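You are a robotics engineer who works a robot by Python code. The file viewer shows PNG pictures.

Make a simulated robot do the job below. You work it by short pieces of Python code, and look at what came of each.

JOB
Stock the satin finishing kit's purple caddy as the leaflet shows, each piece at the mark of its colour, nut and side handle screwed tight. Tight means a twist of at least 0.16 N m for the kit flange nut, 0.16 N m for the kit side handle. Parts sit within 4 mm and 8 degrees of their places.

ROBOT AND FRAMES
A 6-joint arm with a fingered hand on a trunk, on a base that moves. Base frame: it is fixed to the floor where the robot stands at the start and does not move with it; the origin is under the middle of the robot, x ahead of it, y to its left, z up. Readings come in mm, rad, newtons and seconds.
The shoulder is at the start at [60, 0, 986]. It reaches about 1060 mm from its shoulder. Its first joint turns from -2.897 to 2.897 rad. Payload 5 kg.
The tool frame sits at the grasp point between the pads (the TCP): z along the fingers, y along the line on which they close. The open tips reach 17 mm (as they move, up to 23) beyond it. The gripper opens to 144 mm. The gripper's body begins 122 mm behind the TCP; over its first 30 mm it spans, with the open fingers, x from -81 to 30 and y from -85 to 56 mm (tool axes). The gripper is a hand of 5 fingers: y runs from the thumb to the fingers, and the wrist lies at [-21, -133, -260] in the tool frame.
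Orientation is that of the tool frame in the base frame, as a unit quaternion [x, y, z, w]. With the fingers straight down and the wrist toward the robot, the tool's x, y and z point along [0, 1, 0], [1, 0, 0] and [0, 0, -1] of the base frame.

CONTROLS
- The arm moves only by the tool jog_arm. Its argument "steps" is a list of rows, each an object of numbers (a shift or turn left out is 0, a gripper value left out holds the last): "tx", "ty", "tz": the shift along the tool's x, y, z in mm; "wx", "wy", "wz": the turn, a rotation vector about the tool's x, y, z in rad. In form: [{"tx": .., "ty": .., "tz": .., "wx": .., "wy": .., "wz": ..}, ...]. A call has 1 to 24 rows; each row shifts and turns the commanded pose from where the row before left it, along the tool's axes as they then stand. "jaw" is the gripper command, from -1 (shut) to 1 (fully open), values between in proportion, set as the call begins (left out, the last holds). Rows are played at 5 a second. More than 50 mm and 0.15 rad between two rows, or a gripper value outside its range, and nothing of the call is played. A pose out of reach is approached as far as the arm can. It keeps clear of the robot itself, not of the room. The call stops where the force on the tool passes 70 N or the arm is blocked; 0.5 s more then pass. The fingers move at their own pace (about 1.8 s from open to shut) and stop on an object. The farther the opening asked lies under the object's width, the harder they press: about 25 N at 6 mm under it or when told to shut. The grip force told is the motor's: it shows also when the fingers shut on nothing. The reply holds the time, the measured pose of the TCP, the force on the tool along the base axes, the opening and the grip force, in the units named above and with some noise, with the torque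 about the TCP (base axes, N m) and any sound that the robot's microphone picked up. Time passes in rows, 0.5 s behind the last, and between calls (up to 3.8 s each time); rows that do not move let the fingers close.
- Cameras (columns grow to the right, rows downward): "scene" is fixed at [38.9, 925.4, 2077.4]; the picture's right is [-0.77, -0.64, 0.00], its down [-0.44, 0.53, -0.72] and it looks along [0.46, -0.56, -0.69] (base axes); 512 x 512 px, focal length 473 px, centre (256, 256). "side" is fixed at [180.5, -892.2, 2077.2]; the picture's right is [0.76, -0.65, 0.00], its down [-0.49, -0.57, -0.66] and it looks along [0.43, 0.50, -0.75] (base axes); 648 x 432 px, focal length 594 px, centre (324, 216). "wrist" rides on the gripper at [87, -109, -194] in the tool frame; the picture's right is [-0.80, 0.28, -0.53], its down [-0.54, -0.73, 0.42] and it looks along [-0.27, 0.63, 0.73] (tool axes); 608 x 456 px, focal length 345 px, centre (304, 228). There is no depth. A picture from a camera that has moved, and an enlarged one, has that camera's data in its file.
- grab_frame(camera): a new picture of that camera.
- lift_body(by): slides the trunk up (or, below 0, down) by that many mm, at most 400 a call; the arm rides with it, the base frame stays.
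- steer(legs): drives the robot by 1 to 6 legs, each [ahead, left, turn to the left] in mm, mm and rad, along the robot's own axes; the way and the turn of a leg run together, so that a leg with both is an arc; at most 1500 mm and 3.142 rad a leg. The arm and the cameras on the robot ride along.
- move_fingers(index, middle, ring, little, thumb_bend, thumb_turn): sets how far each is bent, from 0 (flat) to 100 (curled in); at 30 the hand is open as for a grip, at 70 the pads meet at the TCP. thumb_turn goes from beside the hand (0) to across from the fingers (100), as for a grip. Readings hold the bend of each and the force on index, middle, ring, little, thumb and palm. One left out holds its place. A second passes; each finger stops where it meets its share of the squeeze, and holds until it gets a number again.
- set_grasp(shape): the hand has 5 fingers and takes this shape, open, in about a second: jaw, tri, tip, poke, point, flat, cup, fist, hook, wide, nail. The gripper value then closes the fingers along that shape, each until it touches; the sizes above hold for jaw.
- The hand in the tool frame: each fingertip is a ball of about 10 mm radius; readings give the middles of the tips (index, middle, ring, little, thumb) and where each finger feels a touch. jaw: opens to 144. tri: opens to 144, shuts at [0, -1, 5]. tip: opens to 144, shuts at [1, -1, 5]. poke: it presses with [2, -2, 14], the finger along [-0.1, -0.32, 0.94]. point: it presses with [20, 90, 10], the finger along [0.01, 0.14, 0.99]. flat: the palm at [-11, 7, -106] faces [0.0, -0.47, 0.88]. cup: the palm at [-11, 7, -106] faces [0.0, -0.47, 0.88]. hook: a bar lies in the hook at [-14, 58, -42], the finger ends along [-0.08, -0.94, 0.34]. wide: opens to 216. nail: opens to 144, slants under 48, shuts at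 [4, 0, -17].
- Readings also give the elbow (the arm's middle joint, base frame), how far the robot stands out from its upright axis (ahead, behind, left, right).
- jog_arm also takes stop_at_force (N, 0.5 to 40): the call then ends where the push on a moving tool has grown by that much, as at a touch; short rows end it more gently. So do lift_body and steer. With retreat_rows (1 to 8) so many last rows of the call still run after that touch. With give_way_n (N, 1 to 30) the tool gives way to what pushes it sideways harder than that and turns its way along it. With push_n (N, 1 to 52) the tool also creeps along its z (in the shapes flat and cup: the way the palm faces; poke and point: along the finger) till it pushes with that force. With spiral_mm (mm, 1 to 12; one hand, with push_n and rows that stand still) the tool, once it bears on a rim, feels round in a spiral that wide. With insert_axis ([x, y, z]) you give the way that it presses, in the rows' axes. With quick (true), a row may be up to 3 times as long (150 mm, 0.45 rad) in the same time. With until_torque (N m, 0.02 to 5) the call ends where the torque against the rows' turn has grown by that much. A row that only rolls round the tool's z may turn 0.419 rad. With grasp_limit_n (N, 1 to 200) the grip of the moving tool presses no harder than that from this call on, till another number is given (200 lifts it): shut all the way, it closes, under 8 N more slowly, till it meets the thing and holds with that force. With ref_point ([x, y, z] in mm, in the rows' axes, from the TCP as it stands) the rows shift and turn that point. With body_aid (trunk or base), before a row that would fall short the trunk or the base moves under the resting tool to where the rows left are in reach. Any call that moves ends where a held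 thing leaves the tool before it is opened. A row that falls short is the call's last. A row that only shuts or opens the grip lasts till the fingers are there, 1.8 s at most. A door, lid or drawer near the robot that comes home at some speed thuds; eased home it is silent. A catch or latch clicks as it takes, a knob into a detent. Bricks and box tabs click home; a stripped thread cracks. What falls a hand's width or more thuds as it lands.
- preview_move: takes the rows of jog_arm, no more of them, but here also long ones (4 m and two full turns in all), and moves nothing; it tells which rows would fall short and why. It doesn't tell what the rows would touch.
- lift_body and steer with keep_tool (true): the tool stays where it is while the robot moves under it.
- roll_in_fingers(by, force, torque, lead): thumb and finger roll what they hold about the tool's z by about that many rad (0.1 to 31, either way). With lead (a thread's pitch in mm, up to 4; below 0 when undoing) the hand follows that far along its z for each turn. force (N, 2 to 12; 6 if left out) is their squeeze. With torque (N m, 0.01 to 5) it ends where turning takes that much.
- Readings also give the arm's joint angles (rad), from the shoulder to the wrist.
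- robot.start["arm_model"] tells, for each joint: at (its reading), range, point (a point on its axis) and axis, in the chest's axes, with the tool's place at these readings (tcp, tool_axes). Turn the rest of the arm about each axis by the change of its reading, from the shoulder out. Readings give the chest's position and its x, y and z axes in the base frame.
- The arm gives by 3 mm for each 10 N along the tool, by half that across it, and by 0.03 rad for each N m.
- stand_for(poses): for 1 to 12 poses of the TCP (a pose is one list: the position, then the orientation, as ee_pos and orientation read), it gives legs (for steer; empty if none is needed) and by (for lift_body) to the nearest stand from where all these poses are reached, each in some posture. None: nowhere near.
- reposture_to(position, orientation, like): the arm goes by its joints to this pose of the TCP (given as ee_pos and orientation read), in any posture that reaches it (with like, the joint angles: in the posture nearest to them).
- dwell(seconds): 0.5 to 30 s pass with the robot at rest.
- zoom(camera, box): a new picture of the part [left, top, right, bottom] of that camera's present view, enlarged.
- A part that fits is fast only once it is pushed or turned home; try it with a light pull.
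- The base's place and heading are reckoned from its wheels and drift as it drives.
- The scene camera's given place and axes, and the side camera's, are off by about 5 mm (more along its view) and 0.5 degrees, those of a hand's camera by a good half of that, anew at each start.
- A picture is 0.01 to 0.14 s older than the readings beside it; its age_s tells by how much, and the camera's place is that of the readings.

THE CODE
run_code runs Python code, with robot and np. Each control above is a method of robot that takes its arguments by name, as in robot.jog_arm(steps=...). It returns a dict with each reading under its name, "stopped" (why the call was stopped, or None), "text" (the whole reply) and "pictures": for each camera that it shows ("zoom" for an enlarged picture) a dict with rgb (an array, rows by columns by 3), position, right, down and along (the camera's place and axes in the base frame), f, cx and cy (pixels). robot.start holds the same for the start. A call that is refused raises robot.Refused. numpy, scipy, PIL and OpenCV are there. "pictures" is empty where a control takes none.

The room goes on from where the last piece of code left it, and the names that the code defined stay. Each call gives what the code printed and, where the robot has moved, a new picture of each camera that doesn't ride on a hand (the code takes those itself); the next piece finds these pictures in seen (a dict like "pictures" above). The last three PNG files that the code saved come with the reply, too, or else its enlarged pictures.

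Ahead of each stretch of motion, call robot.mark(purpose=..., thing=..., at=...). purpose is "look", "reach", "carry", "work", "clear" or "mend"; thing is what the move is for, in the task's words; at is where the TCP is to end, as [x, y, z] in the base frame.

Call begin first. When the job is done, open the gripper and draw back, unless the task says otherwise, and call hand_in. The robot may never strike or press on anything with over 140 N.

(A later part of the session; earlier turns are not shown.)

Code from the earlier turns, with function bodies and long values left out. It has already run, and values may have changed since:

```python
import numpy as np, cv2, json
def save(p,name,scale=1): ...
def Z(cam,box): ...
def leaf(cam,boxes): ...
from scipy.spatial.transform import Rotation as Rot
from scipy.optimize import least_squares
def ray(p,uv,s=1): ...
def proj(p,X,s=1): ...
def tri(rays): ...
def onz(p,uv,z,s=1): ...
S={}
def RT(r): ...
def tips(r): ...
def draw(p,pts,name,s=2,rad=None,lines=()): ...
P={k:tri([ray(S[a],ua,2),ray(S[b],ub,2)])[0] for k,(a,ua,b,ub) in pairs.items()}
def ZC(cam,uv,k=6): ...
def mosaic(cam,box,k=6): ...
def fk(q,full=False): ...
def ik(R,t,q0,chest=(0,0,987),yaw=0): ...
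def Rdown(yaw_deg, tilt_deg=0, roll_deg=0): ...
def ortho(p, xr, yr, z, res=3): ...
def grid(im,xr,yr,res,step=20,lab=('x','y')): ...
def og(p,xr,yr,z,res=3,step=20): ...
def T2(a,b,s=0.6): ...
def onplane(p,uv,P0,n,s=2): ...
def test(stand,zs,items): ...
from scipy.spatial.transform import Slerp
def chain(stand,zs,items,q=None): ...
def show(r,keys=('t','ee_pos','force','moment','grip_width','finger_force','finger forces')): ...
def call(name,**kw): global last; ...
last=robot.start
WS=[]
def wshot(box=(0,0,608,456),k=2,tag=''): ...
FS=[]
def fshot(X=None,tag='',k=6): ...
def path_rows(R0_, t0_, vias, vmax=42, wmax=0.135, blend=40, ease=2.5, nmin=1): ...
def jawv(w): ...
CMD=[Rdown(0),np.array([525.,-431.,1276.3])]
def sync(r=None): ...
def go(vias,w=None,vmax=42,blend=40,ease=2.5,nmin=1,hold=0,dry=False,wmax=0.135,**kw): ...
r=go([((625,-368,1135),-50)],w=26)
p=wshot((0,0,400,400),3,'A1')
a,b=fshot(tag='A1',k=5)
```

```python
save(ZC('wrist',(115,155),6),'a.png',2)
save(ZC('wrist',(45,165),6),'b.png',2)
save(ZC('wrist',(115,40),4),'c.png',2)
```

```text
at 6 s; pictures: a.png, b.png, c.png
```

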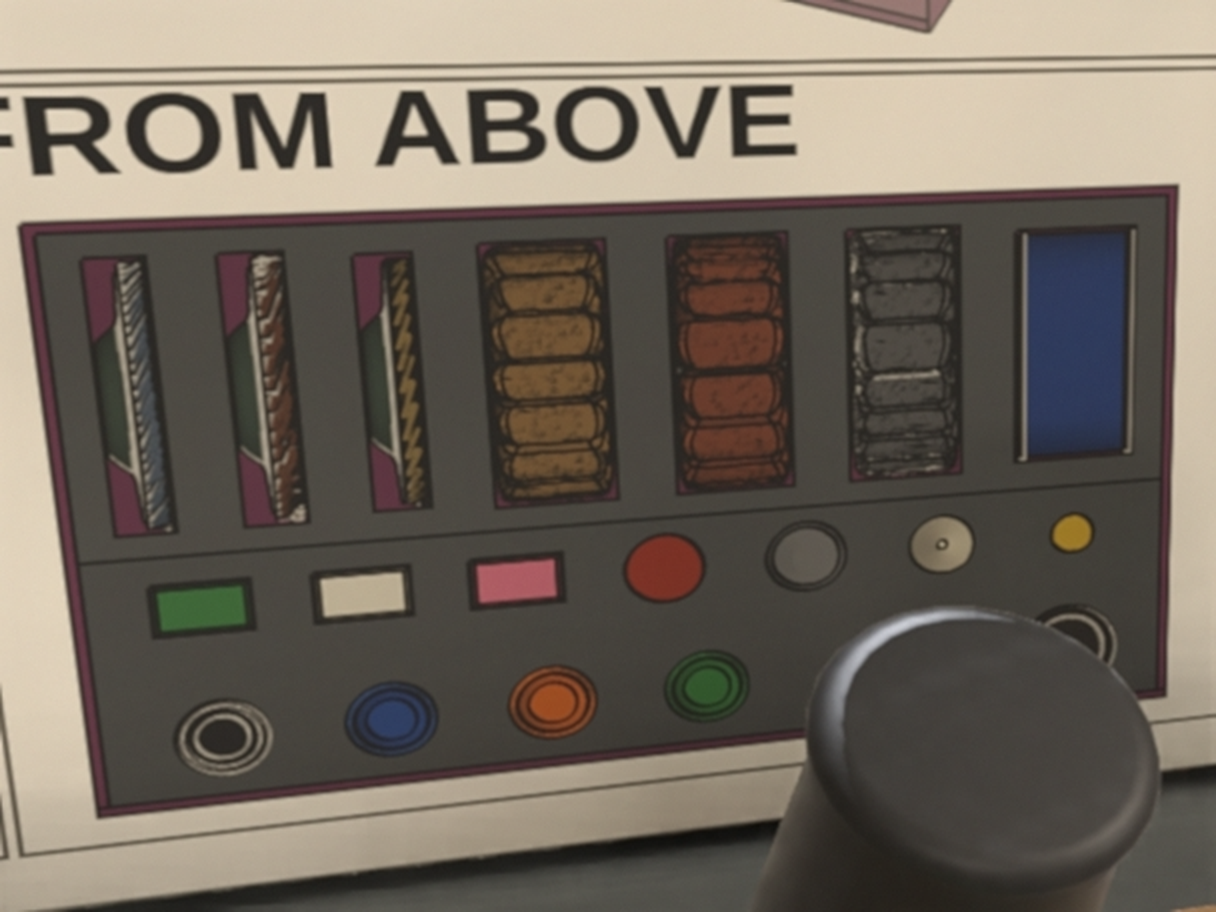

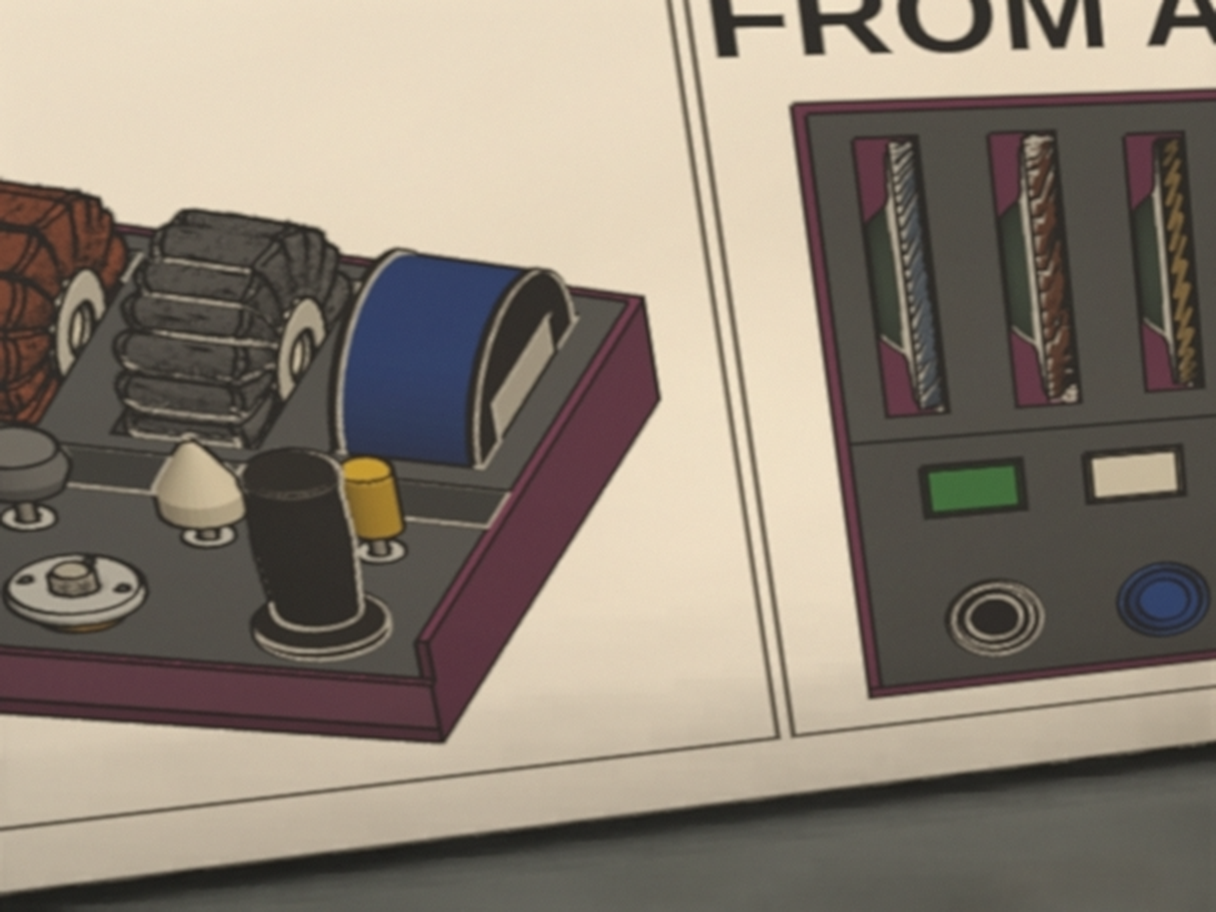

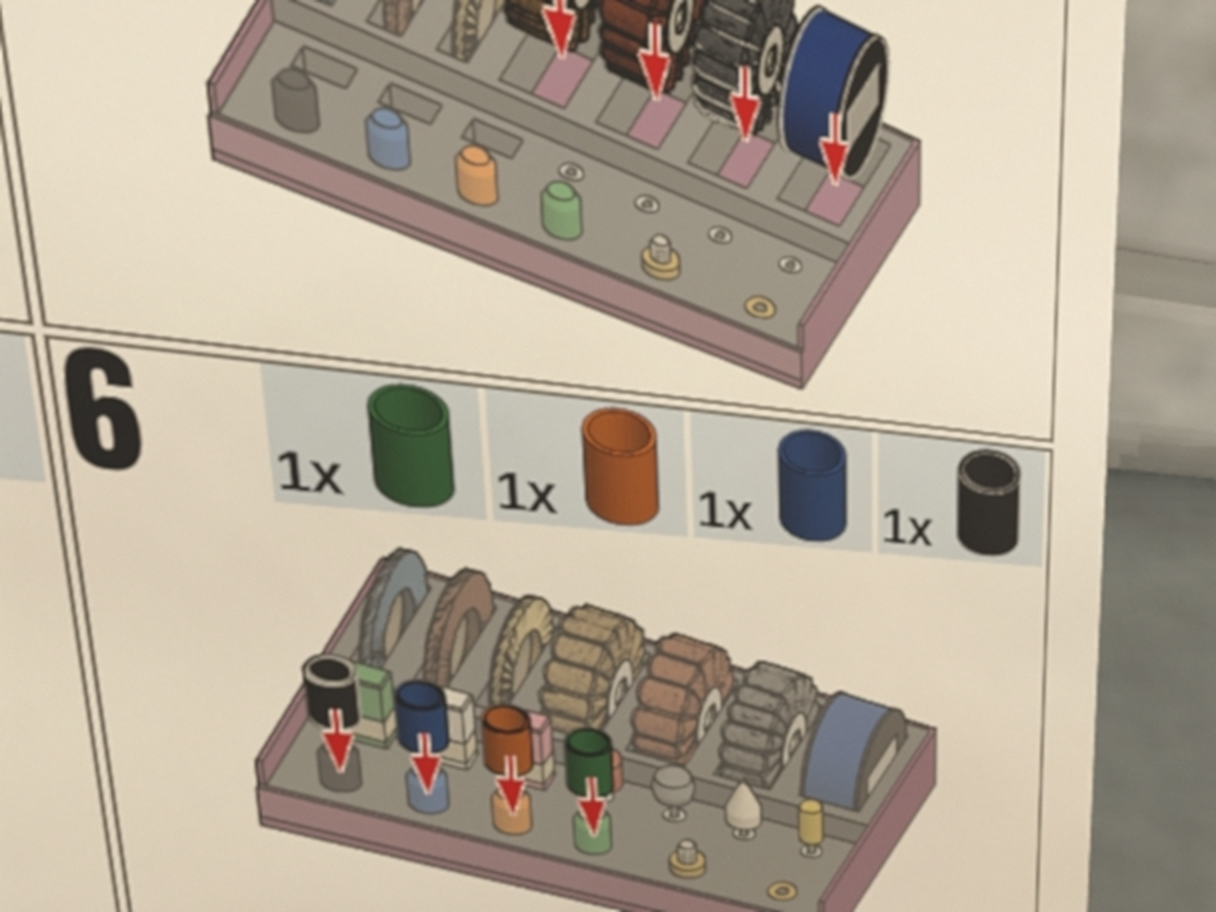

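```python
def crop(p,X,half,name=None,s=2):
    u,v=proj(p,X); u,v=int(u),int(v); h,w=p['rgb'].shape[:2]
    l,t=max(u-half,0),max(v-half,0)
    q=dict(p); q['rgb']=p['rgb'][t:min(v+half,h),l:min(u+half,w)].copy(); q['cx']=p['cx']-l; q['cy']=p['cy']-t
    if name: save(q,name,s)
    return q
crop(S['SD'],(708,-440,910),220,'a.png',2.5)
crop(S['SD'],(940,-240,930),330,'b.png',2)
crop(S['SD'],(990,-300,1030),330,'c.png',2)
```

```text
at 6 s; pictures: a.png, b.png, c.png
```

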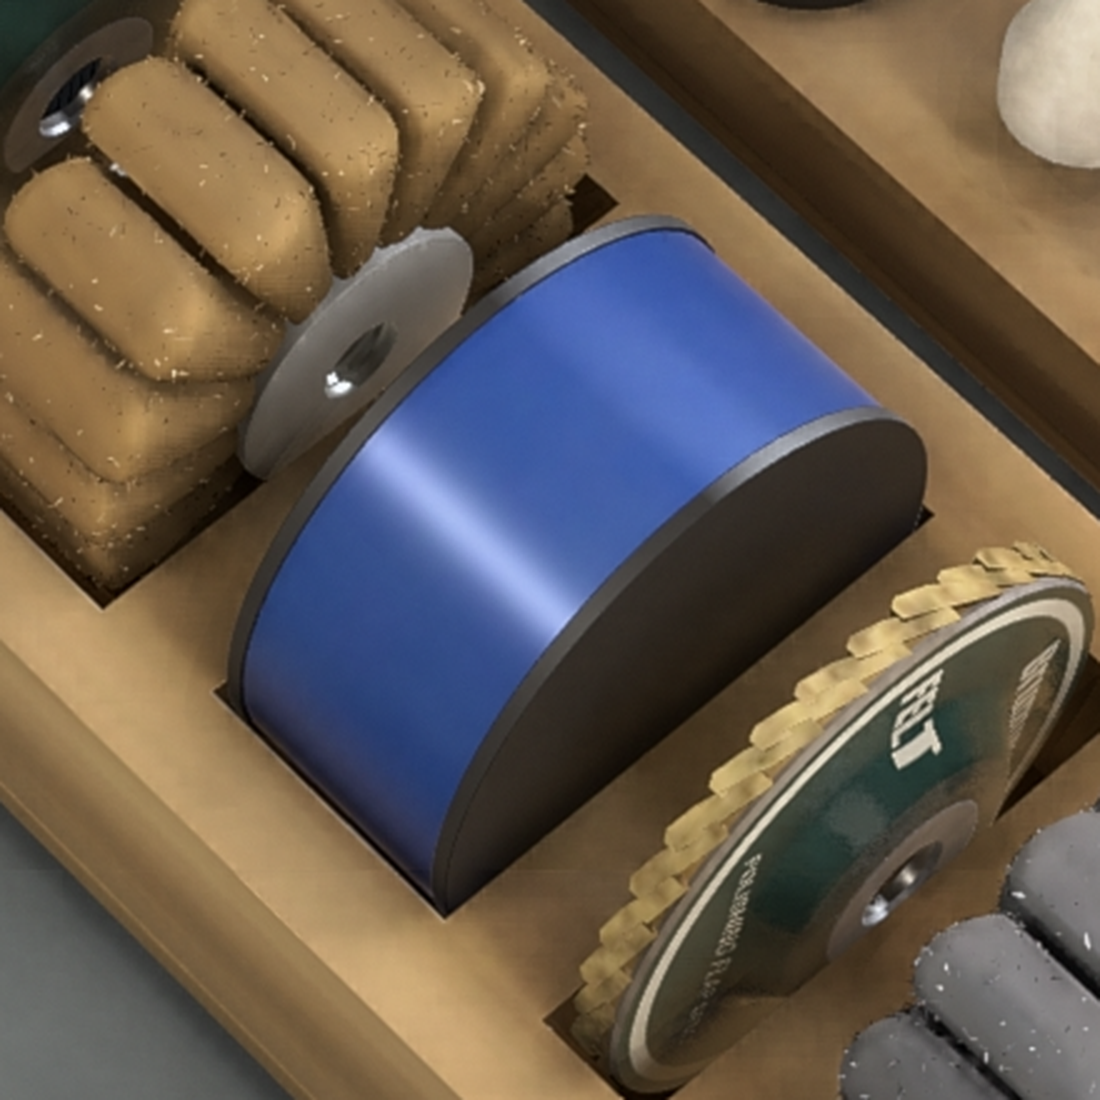

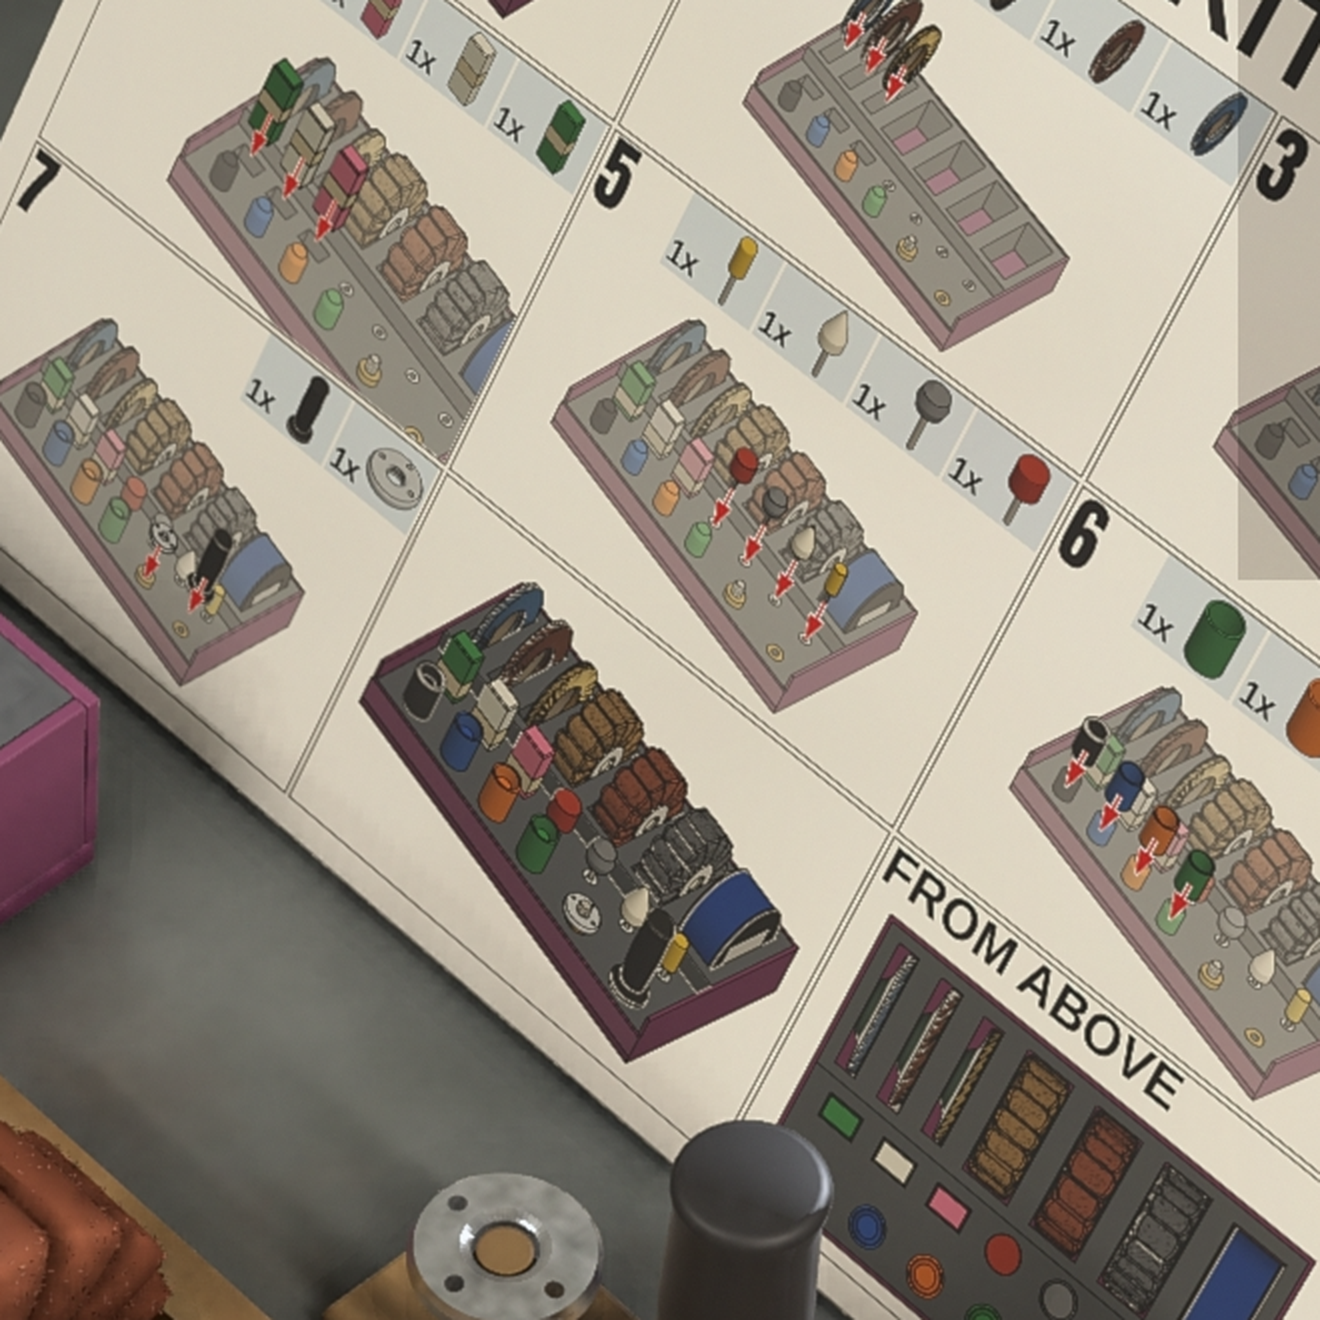

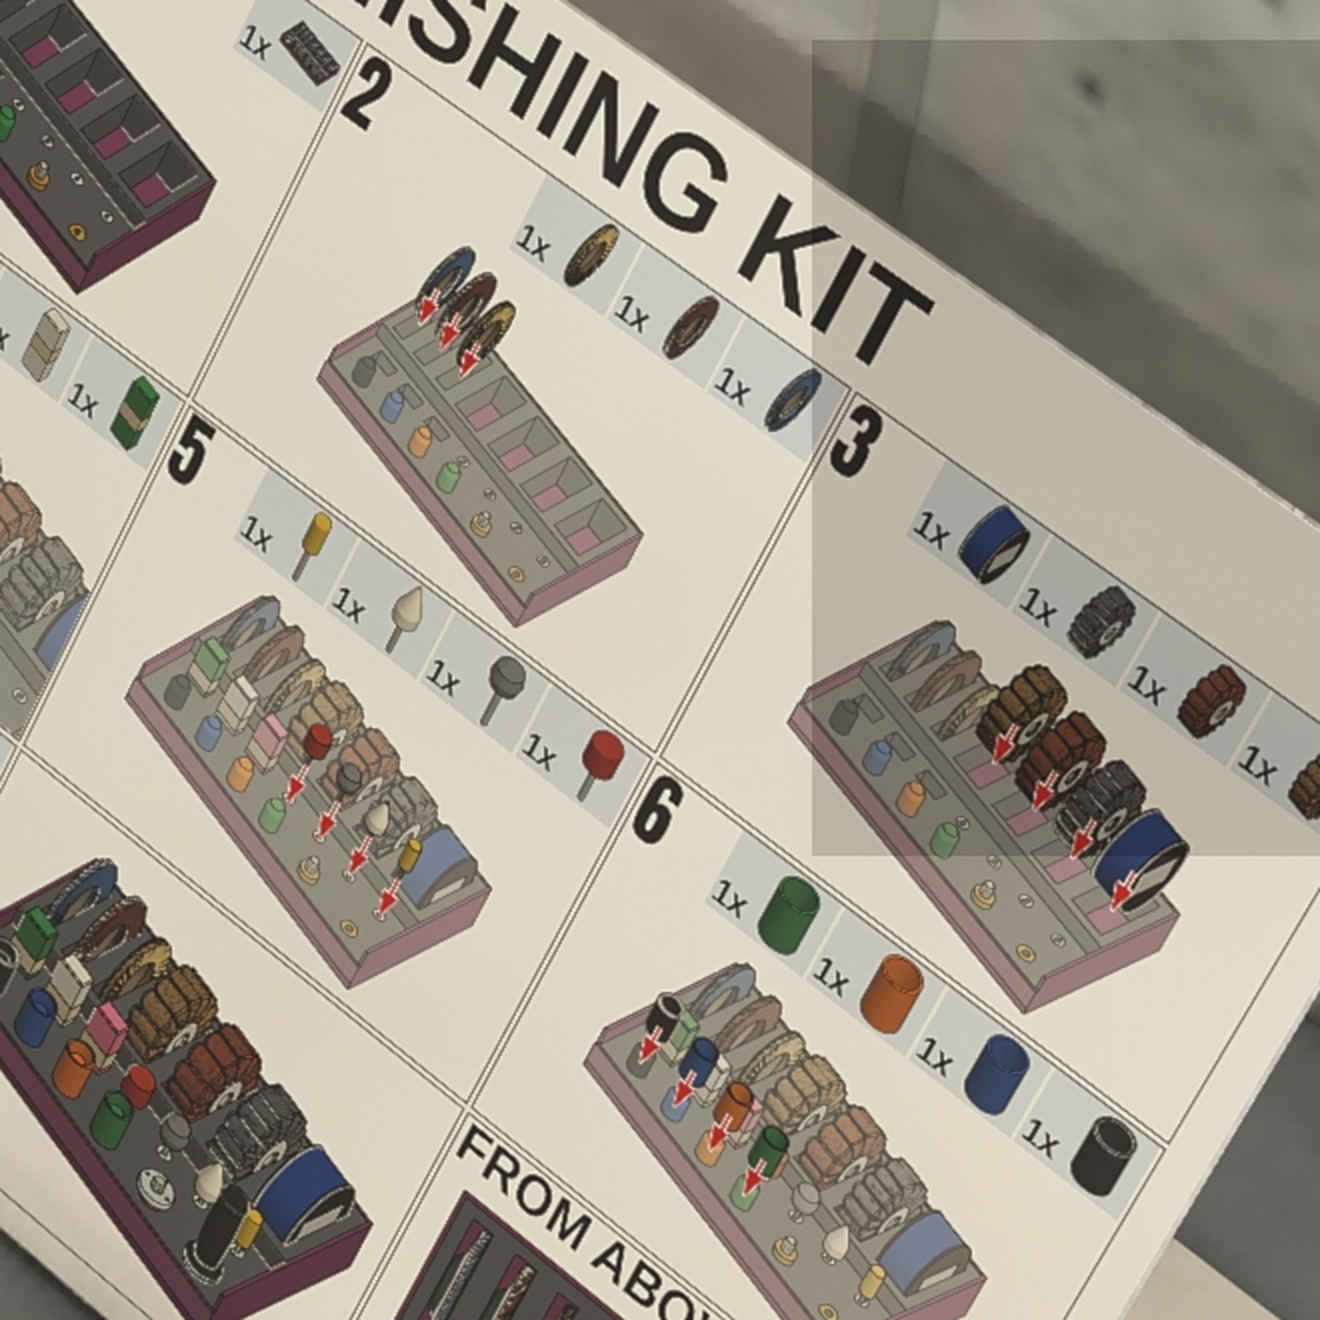

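```python
CAMP_T=np.array([87.,-109,-194])
# nominal wrist camera axes in the tool frame, from the start picture
_R,_t=Rdown(0),None
WAX=np.array([[-0.7974,0.2829,-0.5329],[-0.5409,-0.7268,0.4234],[-0.2676,0.6259,0.7326]])
w0=S['w0']; WAX=(_R.T@np.c_[w0['right'],w0['down'],w0['along']]).T; print(WAX.round(4).tolist())
CAL={'scene':np.zeros(6),'side':np.zeros(6),'wrist':np.zeros(6)}
def adj(p,c=None,d=None):
    # calibrated copy of a picture; c: mount correction in the camera's own axes, d: correction of this pose (base axes, about the camera)
    c=CAL[p['cam']] if c is None else c; d=p.get('d') if d is None else d
    M=np.c_[p['right'],p['down'],p['along']]; pos=np.array(p['position'])+M@c[:3]; M=M@Rot.from_rotvec(c[3:]).as_matrix()
    if d is not None: pos=pos+d[:3]; M=Rot.from_rotvec(d[3:]).as_matrix()@M
    q=dict(p); q.update(position=pos,right=M[:,0],down=M[:,1],along=M[:,2]); return q
S['SC']['cam']='scene';S['SD']['cam']='side';S['W0']['cam']='wrist';S['sc']['cam']='scene';S['sd']['cam']='side'
LM={}
ex,ey=np.array([1.,0,0]),np.array([0,1.,0])
def addlm(n,X,h=(9,9),e=(ex,ey),ref='SD'): LM[n]=dict(X=np.array(X,float),h=h,e=e,ref=ref)
up=np.array([146,0,263.]);up/=np.linalg.norm(up)
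for i,s in enumerate([55,100,150,200,245,280]):
    for j,y in enumerate([-70,-130,-190,-250,-310,-370,-420]): addlm(f'sf{i}{j}',np.array([895,y,852.])+up*s,(20,20),(up,ey))
    for j,y in enumerate([120,190,260,330,400,460]): addlm(f'rt{i}{j}',np.array([920-(y-80)*0.014,y,850.5])+up*s,(20,20),(up,ey))
for n in('h_red','h_grey','h_white','h_yel'): addlm(n,P[n],(10,10))
addlm('h_handle',P['h_handle'],(13,13))
for n,y in zip(('green','white','pink','red','grey','white2','yel'),(209,156,103,50,-4,-58,-112)): addlm('tag_'+n,(683.5,y,879.7),(7.5,17))
for i,y in enumerate((228,185.5,142.5,88.5,22,-44,-112)): addlm(f'ttag{i}',(729,y,902.8),(4.5,17))
addlm('nut',P['nut'],(16,16))
addlm('rackFL',(640,-184,894.5),(6,6));addlm('rackFR',(642,-593,894.5),(6,6))
def patch(p,X,e,h,res=3):
    a=(np.arange(-int(h[0]*res),int(h[0]*res)+1))/res; b=(np.arange(-int(h[1]*res),int(h[1]*res)+1))/res
    G=X+a[:,None,None]*e[0]+b[None,:,None]*e[1]
    if ((X-p['position'])@p['along'])<50: return None
    uv=proj(p,G)-0.5; H,W=p['rgb'].shape[:2]
    if uv[...,0].min()<0 or uv[...,1].min()<0 or uv[...,0].max()>W-1 or uv[...,1].max()>H-1: return None
    im=cv2.remap(p['rgb'],uv[...,0].astype(np.float32),uv[...,1].astype(np.float32),cv2.INTER_CUBIC).astype(np.float32)
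    return cv2.GaussianBlur(im,(0,0),1.3)
def match(p,L,m=10,res=3,thr=0.85):
    ref=adj(S[L['ref']]); T=patch(ref,L['X'],L['e'],L['h'],res)
    if T is None or T.std((0,1)).mean()<8: return None
    I=None
    for mm in(m,m/2,m/4):
        mm=int(mm*res)/res
        I=patch(p,L['X'],L['e'],(L['h'][0]+mm+1e-6,L['h'][1]+mm+1e-6),res)
        if I is not None: break
    if I is None: return None
    C=cv2.matchTemplate(I,T,cv2.TM_CCOEFF_NORMED); i,j=np.unravel_index(C.argmax(),C.shape)
    if C[i,j]<thr or i in(0,C.shape[0]-1) or j in(0,C.shape[1]-1): return None
    di=0.5*(C[i-1,j]-C[i+1,j])/(C[i-1,j]-2*C[i,j]+C[i+1,j]); dj=0.5*(C[i,j-1]-C[i,j+1])/(C[i,j-1]-2*C[i,j]+C[i,j+1])
    off=(i+di-(C.shape[0]-1)/2)/res*L['e'][0]+(j+dj-(C.shape[1]-1)/2)/res*L['e'][1]
    return proj(p,L['X']+off),C[i,j],off
def observe(p,m=10,thr=0.85):
    q=adj(p); p['obs']={}
    for n,L in LM.items():
        if p is S[L['ref']]:
            if patch(q,L['X'],L['e'],L['h']) is not None: p['obs'][n]=proj(q,L['X'])
            continue
        r=match(q,L,m,thr=thr)
        if r is not None: p['obs'][n]=r[0]
    return len(p['obs'])
S['W0']['stand0']=True
PICS=[S['SC'],S['SD'],S['W0']]+WS
print([observe(p,15) for p in PICS])
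for p in PICS[2:]: print(list(p['obs']))
```

```text
[[-0.7974, 0.2829, -0.5329], [-0.5407, -0.727, 0.4233], [-0.2677, 0.6258, 0.7326]]
[96, 100, 31, 40, 10]
['sf01', 'sf02', 'sf03', 'sf04', 'sf06', 'sf12', 'sf13', 'sf14', 'sf15', 'sf16', 'sf23', 'sf24', 'sf25', 'sf26', 'sf34', 'sf35', 'sf36', 'sf45', 'sf46', 'h_red', 'h_grey', 'h_white', 'h_yel', 'h_handle', 'tag_grey', 'tag_white2', 'tag_yel', 'ttag4', 'ttag5', 'ttag6', 'rackFL']
['sf00', 'sf01', 'sf02', 'sf03', 'sf04', 'sf06', 'sf10', 'sf11', 'sf12', 'sf13', 'sf14', 'sf15', 'sf16', 'sf20', 'sf21', 'sf22', 'sf23', 'sf24', 'sf25', 'sf26', 'sf31', 'sf32', 'sf33', 'sf34', 'sf35', 'sf36', 'sf42', 'sf43', 'sf44', 'sf45', 'sf46', 'sf53', 'sf54', 'sf55', 'sf56', 'h_yel', 'tag_yel', 'ttag6', 'rackFL', 'rackFR']
['sf04', 'sf05', 'sf06', 'sf14', 'sf15', 'sf16', 'sf24', 'sf25', 'sf26', 'sf36']
at 6 s; pictures: none, as the robot has not moved
```

```python
rc={'brL':(654.7,-200.7),'brR':(654.7,-223),'reL':(655.7,-244.3),'reR':(655.8,-289),'blL':(656,-310.3),'blR':(656,-331),'taL':(656.5,-352.3),'taR':(656.8,-397.3),'roL':(660,-418.7),'roR':(660.3,-468.7),'yeL':(660.3,-490),'yeR':(660.5,-510.7),'grL':(658,-532),'grR':(658.3,-577)}
for n,(x,y) in rc.items(): addlm('rk_'+n,(x-1,y+(1 if n[-1]=='L' else -1),894.5),(3,3))
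from scipy.sparse import lil_matrix
SIGP=np.r_[[0.7]*3,[0.0015]*3]
def BA(PICS,verbose=True):
    names=[n for n in LM if sum(n in p['obs'] for p in PICS)>=2]; li={n:i for i,n in enumerate(names)}
    wp=[p for p in PICS if p['cam']=='wrist']; stands=sorted({p.get('stand',0) for p in wp}-{0})
    nb=18+6*len(wp)+3*len(stands)
    x0=np.r_[CAL['scene'],CAL['side'],CAL['wrist'],np.zeros(6*len(wp)+3*len(stands)),np.concatenate([LM[n]['X'] for n in names])]
    sig=np.r_[[5,5,9,.009,.009,.009]*2,[2.5,2.5,4,.005,.005,.005],np.tile(SIGP,len(wp)),[8,8,.01]*len(stands)]
    ob=[(np.array([li[n] for n in p['obs'] if n in li],int),np.array([p['obs'][n] for n in p['obs'] if n in li])) for p in PICS]
    def pd(x,p):
        k=[i for i,w in enumerate(wp) if w is p][0]; d=x[18+6*k:24+6*k].copy()
        if p.get('stand',0):
            s=x[18+6*len(wp)+3*stands.index(p['stand']):][:3]; c=np.array(p['position'])-np.array([700,0,0])
            d+=np.r_[s[0]-s[2]*c[1],s[1]+s[2]*c[0],0,0,0,s[2]]
        return d
    def f(x):
        X=x[nb:].reshape(-1,3); out=[x[:nb]/sig]
        for p,(ix,uv) in zip(PICS,ob):
            if not len(ix): continue
            k={'scene':0,'side':6,'wrist':12}[p['cam']]
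            q=adj(p,x[k:k+6],pd(x,p) if k==12 else np.zeros(6)); dist=(X[ix]-q['position'])@q['along']
            e=(proj(q,X[ix])-uv)*(dist/q['f'])[:,None]/0.25
            out.append((e/np.sqrt(np.sqrt(1+(e**2).sum(1,keepdims=True)/4))).ravel())
        return np.concatenate(out)
    s=least_squares(f,x0,x_scale=np.r_[sig,np.ones(3*len(names))],max_nfev=15); x=s.x
    CAL['scene'],CAL['side'],CAL['wrist']=x[:6].copy(),x[6:12].copy(),x[12:18].copy()
    for p in wp: p['d']=pd(x,p)
    for n in names: LM[n]['X']=x[nb+3*li[n]:][:3].copy()
    C=np.linalg.inv(s.jac.T@s.jac); sd=np.sqrt(np.diag(C))
    if verbose:
        print('rms mm',np.sqrt(np.mean(s.fun[nb:]**2))*0.25)
        for k in CAL: print(k,CAL[k][:3],np.degrees(CAL[k][3:]))
        for p in wp: print(p.get('tag'),len(p['obs']),p['d'][:3],np.degrees(p['d'][3:]))
        for n in('h_red','h_yel','h_handle','tag_green','rk_blL','rk_blR','nut','sf00'):
            if n in li: print(n,LM[n]['X'],'+-',sd[nb+3*li[n]:][:3])
S['W0']['stand']=-1
print([observe(p,12) for p in PICS]); BA(PICS)
print([observe(p,3) for p in PICS]); BA(PICS)
```

```text
[110, 114, 45, 53, 20]
rms mm 0.0950046699039149
scene [-2.41  2.11  5.73] [-0.05  0.06 -0.54]
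side [ 3.14 -0.16  7.17] [ 0.06 -0.3   0.01]
wrist [ 0.1  -1.27 -1.71] [ 0.15 -0.12  0.17]
None 45 [ 6.21 -1.47  0.29] [-0.1  -0.02  0.23]
A0 53 [-0.15  0.17  0.13] [ 0.08 -0.03 -0.06]
A1 20 [ 0.01 -0.19 -0.34] [ 0.05 -0.01  0.06]
h_red [699.8   54.16 881.1 ] +- [1.93 2.5  3.32]
h_yel [ 701.72 -108.05  880.9 ] +- [1.71 2.05 3.3 ]
h_handle [ 646.66 -106.42  880.67] +- [1.73 2.07 3.33]
tag_green [680.66 212.33 881.59] +- [2.21 2.97 3.38]
rk_blL [ 653.42 -305.12  896.41] +- [1.48 1.61 3.25]
rk_blR [ 653.31 -327.7   896.54] +- [1.47 1.58 3.26]
sf00 [918.08 -65.99 901.86] +- [2.03 2.3  3.41]
[110, 114, 51, 54, 22]
rms mm 0.0721222229486777
scene [-2.27  2.45  5.33] [-0.04  0.06 -0.54]
side [ 2.95 -0.4   6.75] [ 0.06 -0.29  0.02]
wrist [-0.03 -1.23 -1.93] [ 0.15 -0.11  0.18]
None 51 [ 6.18 -1.46  0.23] [-0.1  -0.02  0.23]
A0 54 [-0.17  0.15  0.14] [ 0.09 -0.03 -0.06]
A1 22 [ 0.04 -0.18 -0.29] [ 0.05 -0.    0.05]
h_red [699.81  54.25 881.12] +- [1.92 2.49 3.3 ]
h_yel [ 701.71 -108.03  880.93] +- [1.69 2.05 3.27]
h_handle [ 646.61 -106.36  880.72] +- [1.72 2.07 3.31]
tag_green [680.55 212.41 881.58] +- [2.19 2.96 3.34]
rk_blL [ 653.48 -305.14  896.43] +- [1.47 1.61 3.23]
rk_blR [ 653.27 -327.62  896.55] +- [1.46 1.57 3.24]
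sf00 [918.1  -65.96 901.94] +- [2.01 2.3  3.37]
at 6 s; pictures: none, as the robot has not moved
```

```python
r=go([((706,-313,1003),-89.5)]); print(r['fingertips'])
p=wshot((0,0,400,456),3,'A2'); save(p,'a.png')
PICS.append(p); print(observe(p,8)); BA(PICS)
a,b=fshot(X=(706,-313,980),tag='A2',k=6)
draw(adj(a),tips(last),'b.png',2,10); draw(adj(b),tips(last),'c.png',2,10)
```

```text
t 8.8 | ee_pos [706.1, -313.4, 1004.7] | force [0.0, -1.3, 0.5] | moment [0.03, 0.01, 0.01] | grip_width 25.8 | finger_force 0.0 | finger forces [0.0, 0.0, 0.0, 0.0, 0.0, 0.0] | yaw -89.7 tilt 0.2 | STOP: None
    joints allow a turn about the tool's z of: [2.967, -0.698]
    meas-cmd [ 0.1 -0.4  1.7] [-0.23 -0.   -0.16]
[[12.7, 23.0, 4.8], [-13.1, 24.1, 5.9], [-34.8, -10.0, -79.0], [-51.5, -11.0, -87.4], [0.0, -25.4, 4.0]]
5
rms mm 0.12451990956600724
scene [-2.14  2.21  7.99] [-0.04  0.1  -0.58]
side [ 2.9  -1.11  8.24] [ 0.   -0.3   0.02]
wrist [ 0.21 -1.21 -1.78] [ 0.11 -0.12  0.12]
None 51 [ 6.41 -1.44  0.36] [-0.1  -0.02  0.21]
A0 54 [-0.17  0.26  0.06] [ 0.09 -0.03 -0.08]
A1 22 [-0.05 -0.36 -0.26] [0.01 0.01 0.03]
A2 5 [ 0.06  0.08 -0.08] [ 0.03 -0.02  0.04]
h_red [698.97  53.19 881.48] +- [1.51 1.82 3.07]
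h_yel [ 700.87 -108.83  881.4 ] +- [1.22 1.44 3.02]
h_handle [ 645.86 -107.17  881.23] +- [1.28 1.48 3.06]
tag_green [679.75 211.09 881.86] +- [1.84 2.24 3.14]
rk_blL [ 652.73 -305.61  897.04] +- [0.95 1.08 2.96]
rk_blR [ 652.62 -328.04  896.99] +- [0.93 1.06 2.96]
sf00 [916.91 -66.81 902.18] +- [1.5  1.65 3.11]
at 9 s; pictures: scene, side, a.png, b.png, c.png
```

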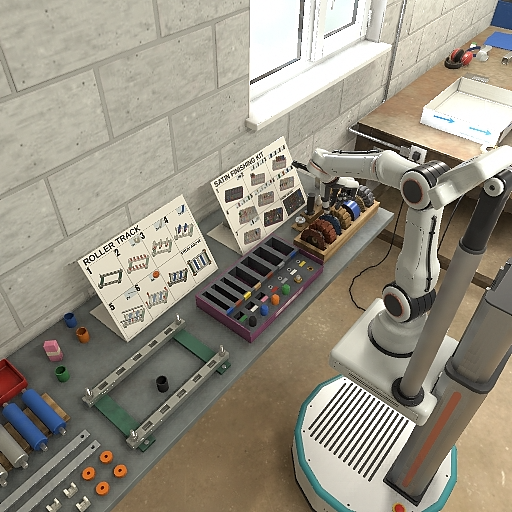

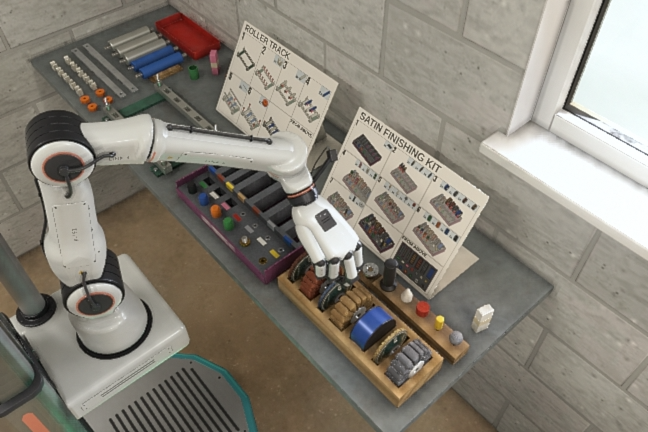

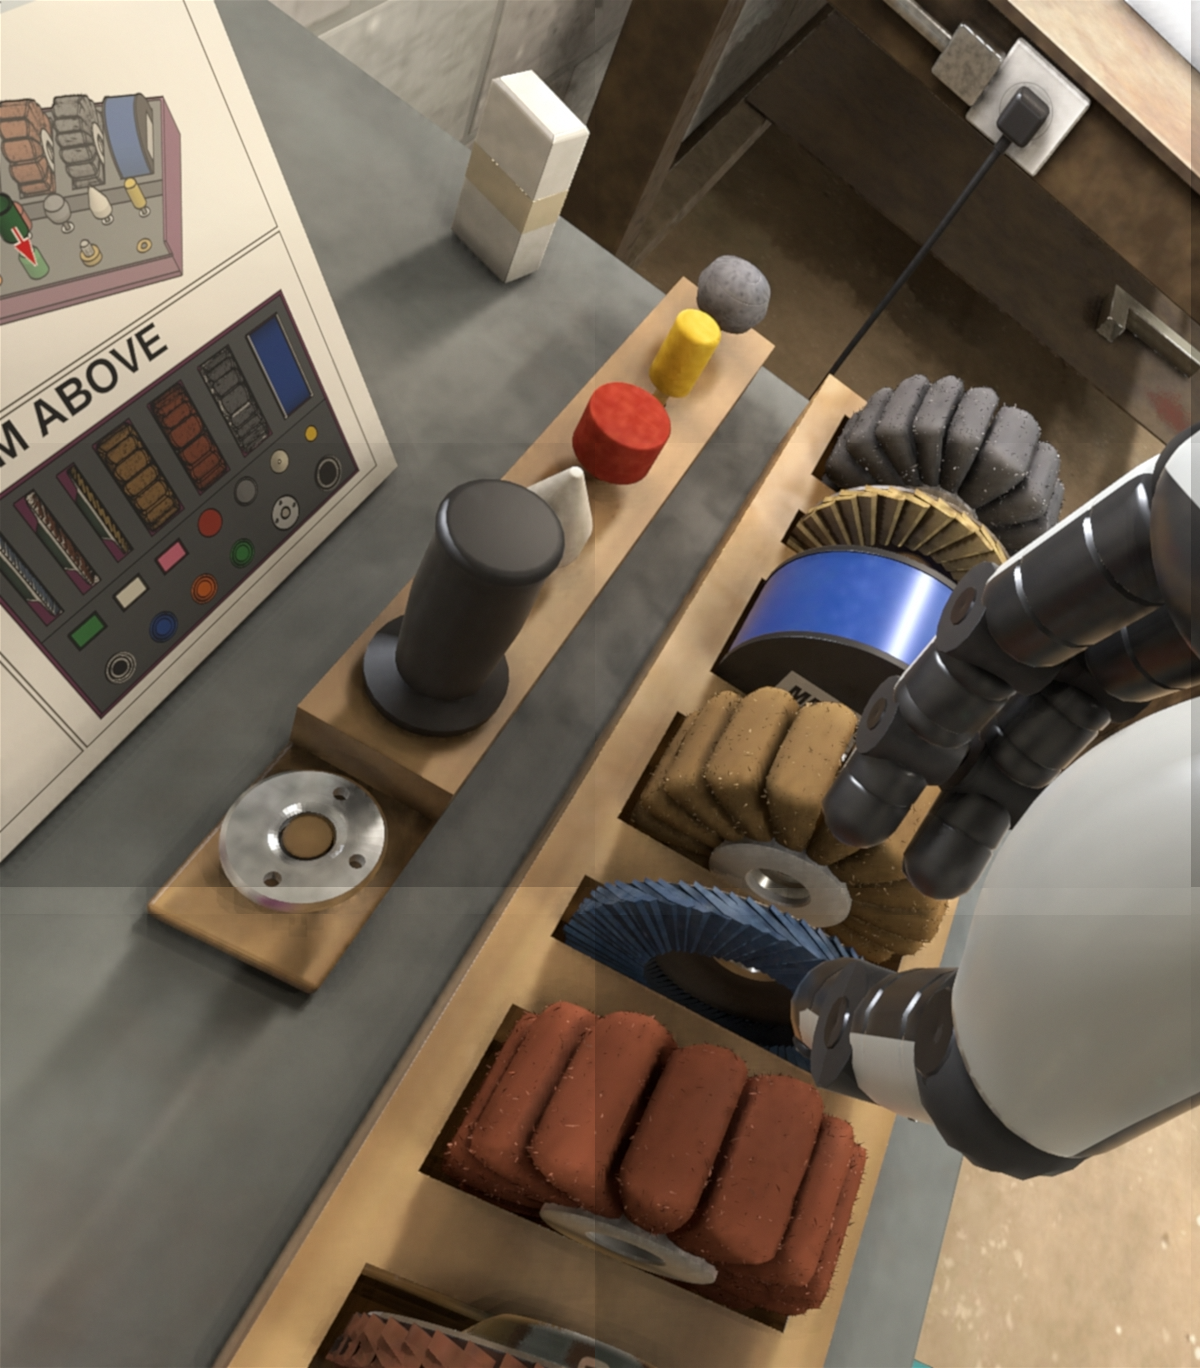

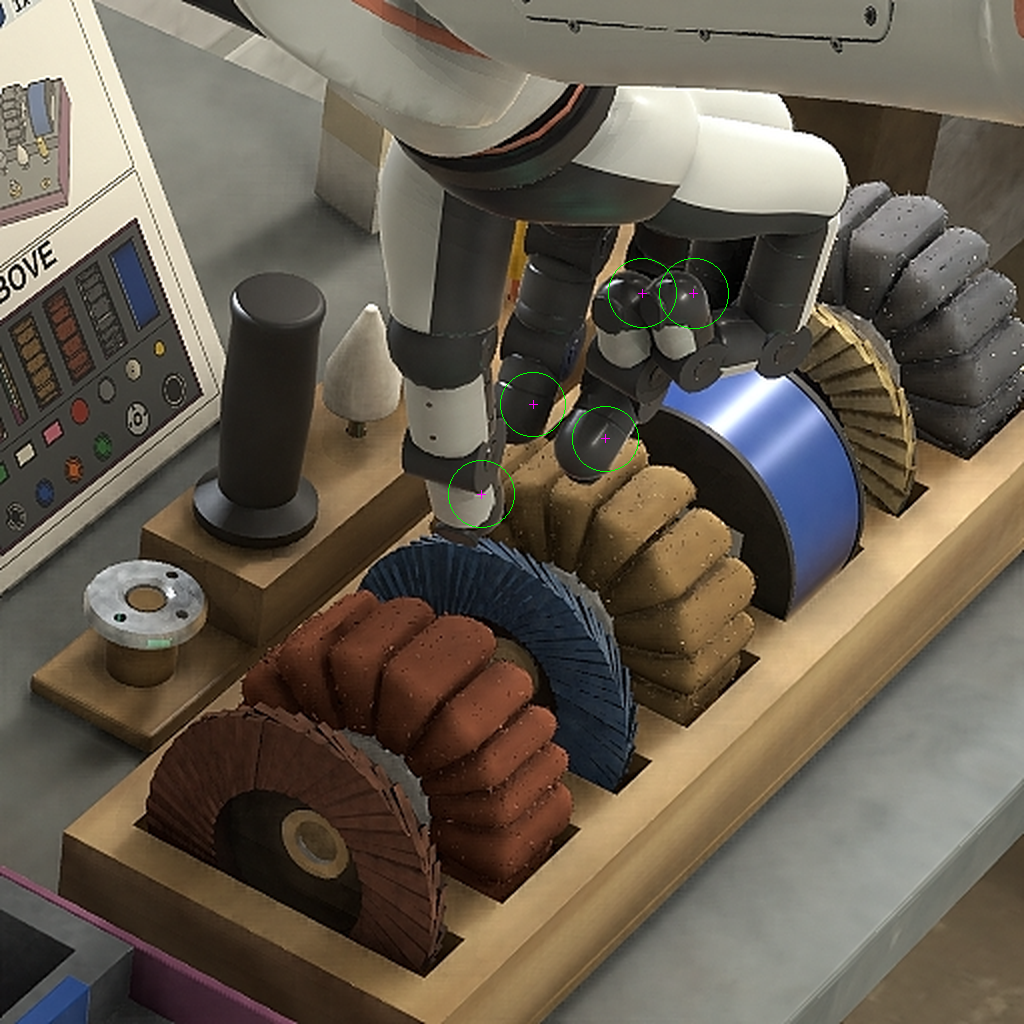

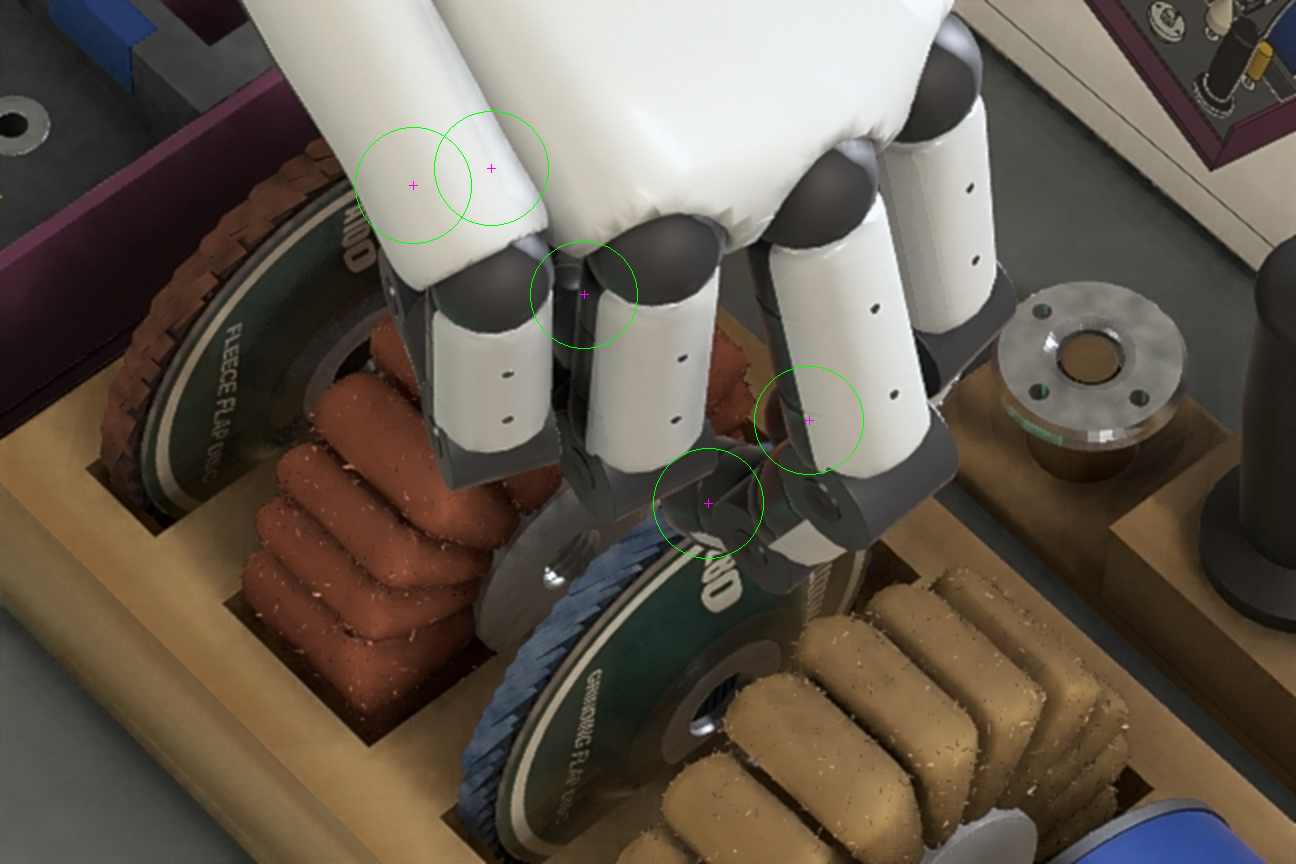

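```python
print(list(WS[-1]['obs']))
for p in WS:
    R,t=RT(p['r']); M=np.c_[p['right'],p['down'],p['along']]; Rc=M@WAX
    print(p['tag'],'cam in tool',R.T@(p['position']-t),'rot diff',np.degrees(Rot.from_matrix(Rc@R.T).as_rotvec()), 'tcp from cam',p['position']-Rc@np.array([87.5,-108.9,-192.6]),t)
    Rq,tq=fk(np.array(p['r']['joint angles'])); print('    fk',tq+np.array(p['r']['chest position']),p['r']['chest position'],p['r']['robot x, y, heading'])
q=adj(WS[-1]); draw(q,[L['X'] for L in LM.values()]+list(tips(last)[[0,1,4]]),'a.png',1)
q0=dict(WS[-1]); draw(crop(adj(WS[-1]),RT(last)[1],260),tips(last)[[0,1,4]],'b.png',2,10)
```

```text
['sf05', 'sf06', 'sf16', 'rk_blR', 'rk_roL']
A0 cam in tool [  87.2 -106.6 -192.7] rot diff [-0.11 -0.05  0.21] tcp from cam [ 528.07 -431.59 1276.45] [ 525.3 -431.3 1276.1]
    fk [ 525.55 -431.43 1276.11] [210.7, -42.0, 1065.5] [207.0, -40.8, 0.003]
A1 cam in tool [  90.42 -111.05 -192.82] rot diff [-0.19  0.15  0.2 ] tcp from cam [ 626.15 -366.8  1136.98] [ 625.3 -369.7 1136.3]
    fk [ 625.37 -368.82 1135.37] [210.8, -41.6, 1065.6] [206.9, -40.8, 0.003]
A2 cam in tool [  89.87 -110.79 -192.55] rot diff [0.03 0.11 0.04] tcp from cam [ 708.16 -311.44 1004.78] [ 706.1 -313.4 1004.7]
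    fk [ 704.03 -313.9  1004.38] [210.1, -41.2, 1066.7] [206.9, -40.8, 0.003]
at 9 s; pictures: a.png, b.png
```

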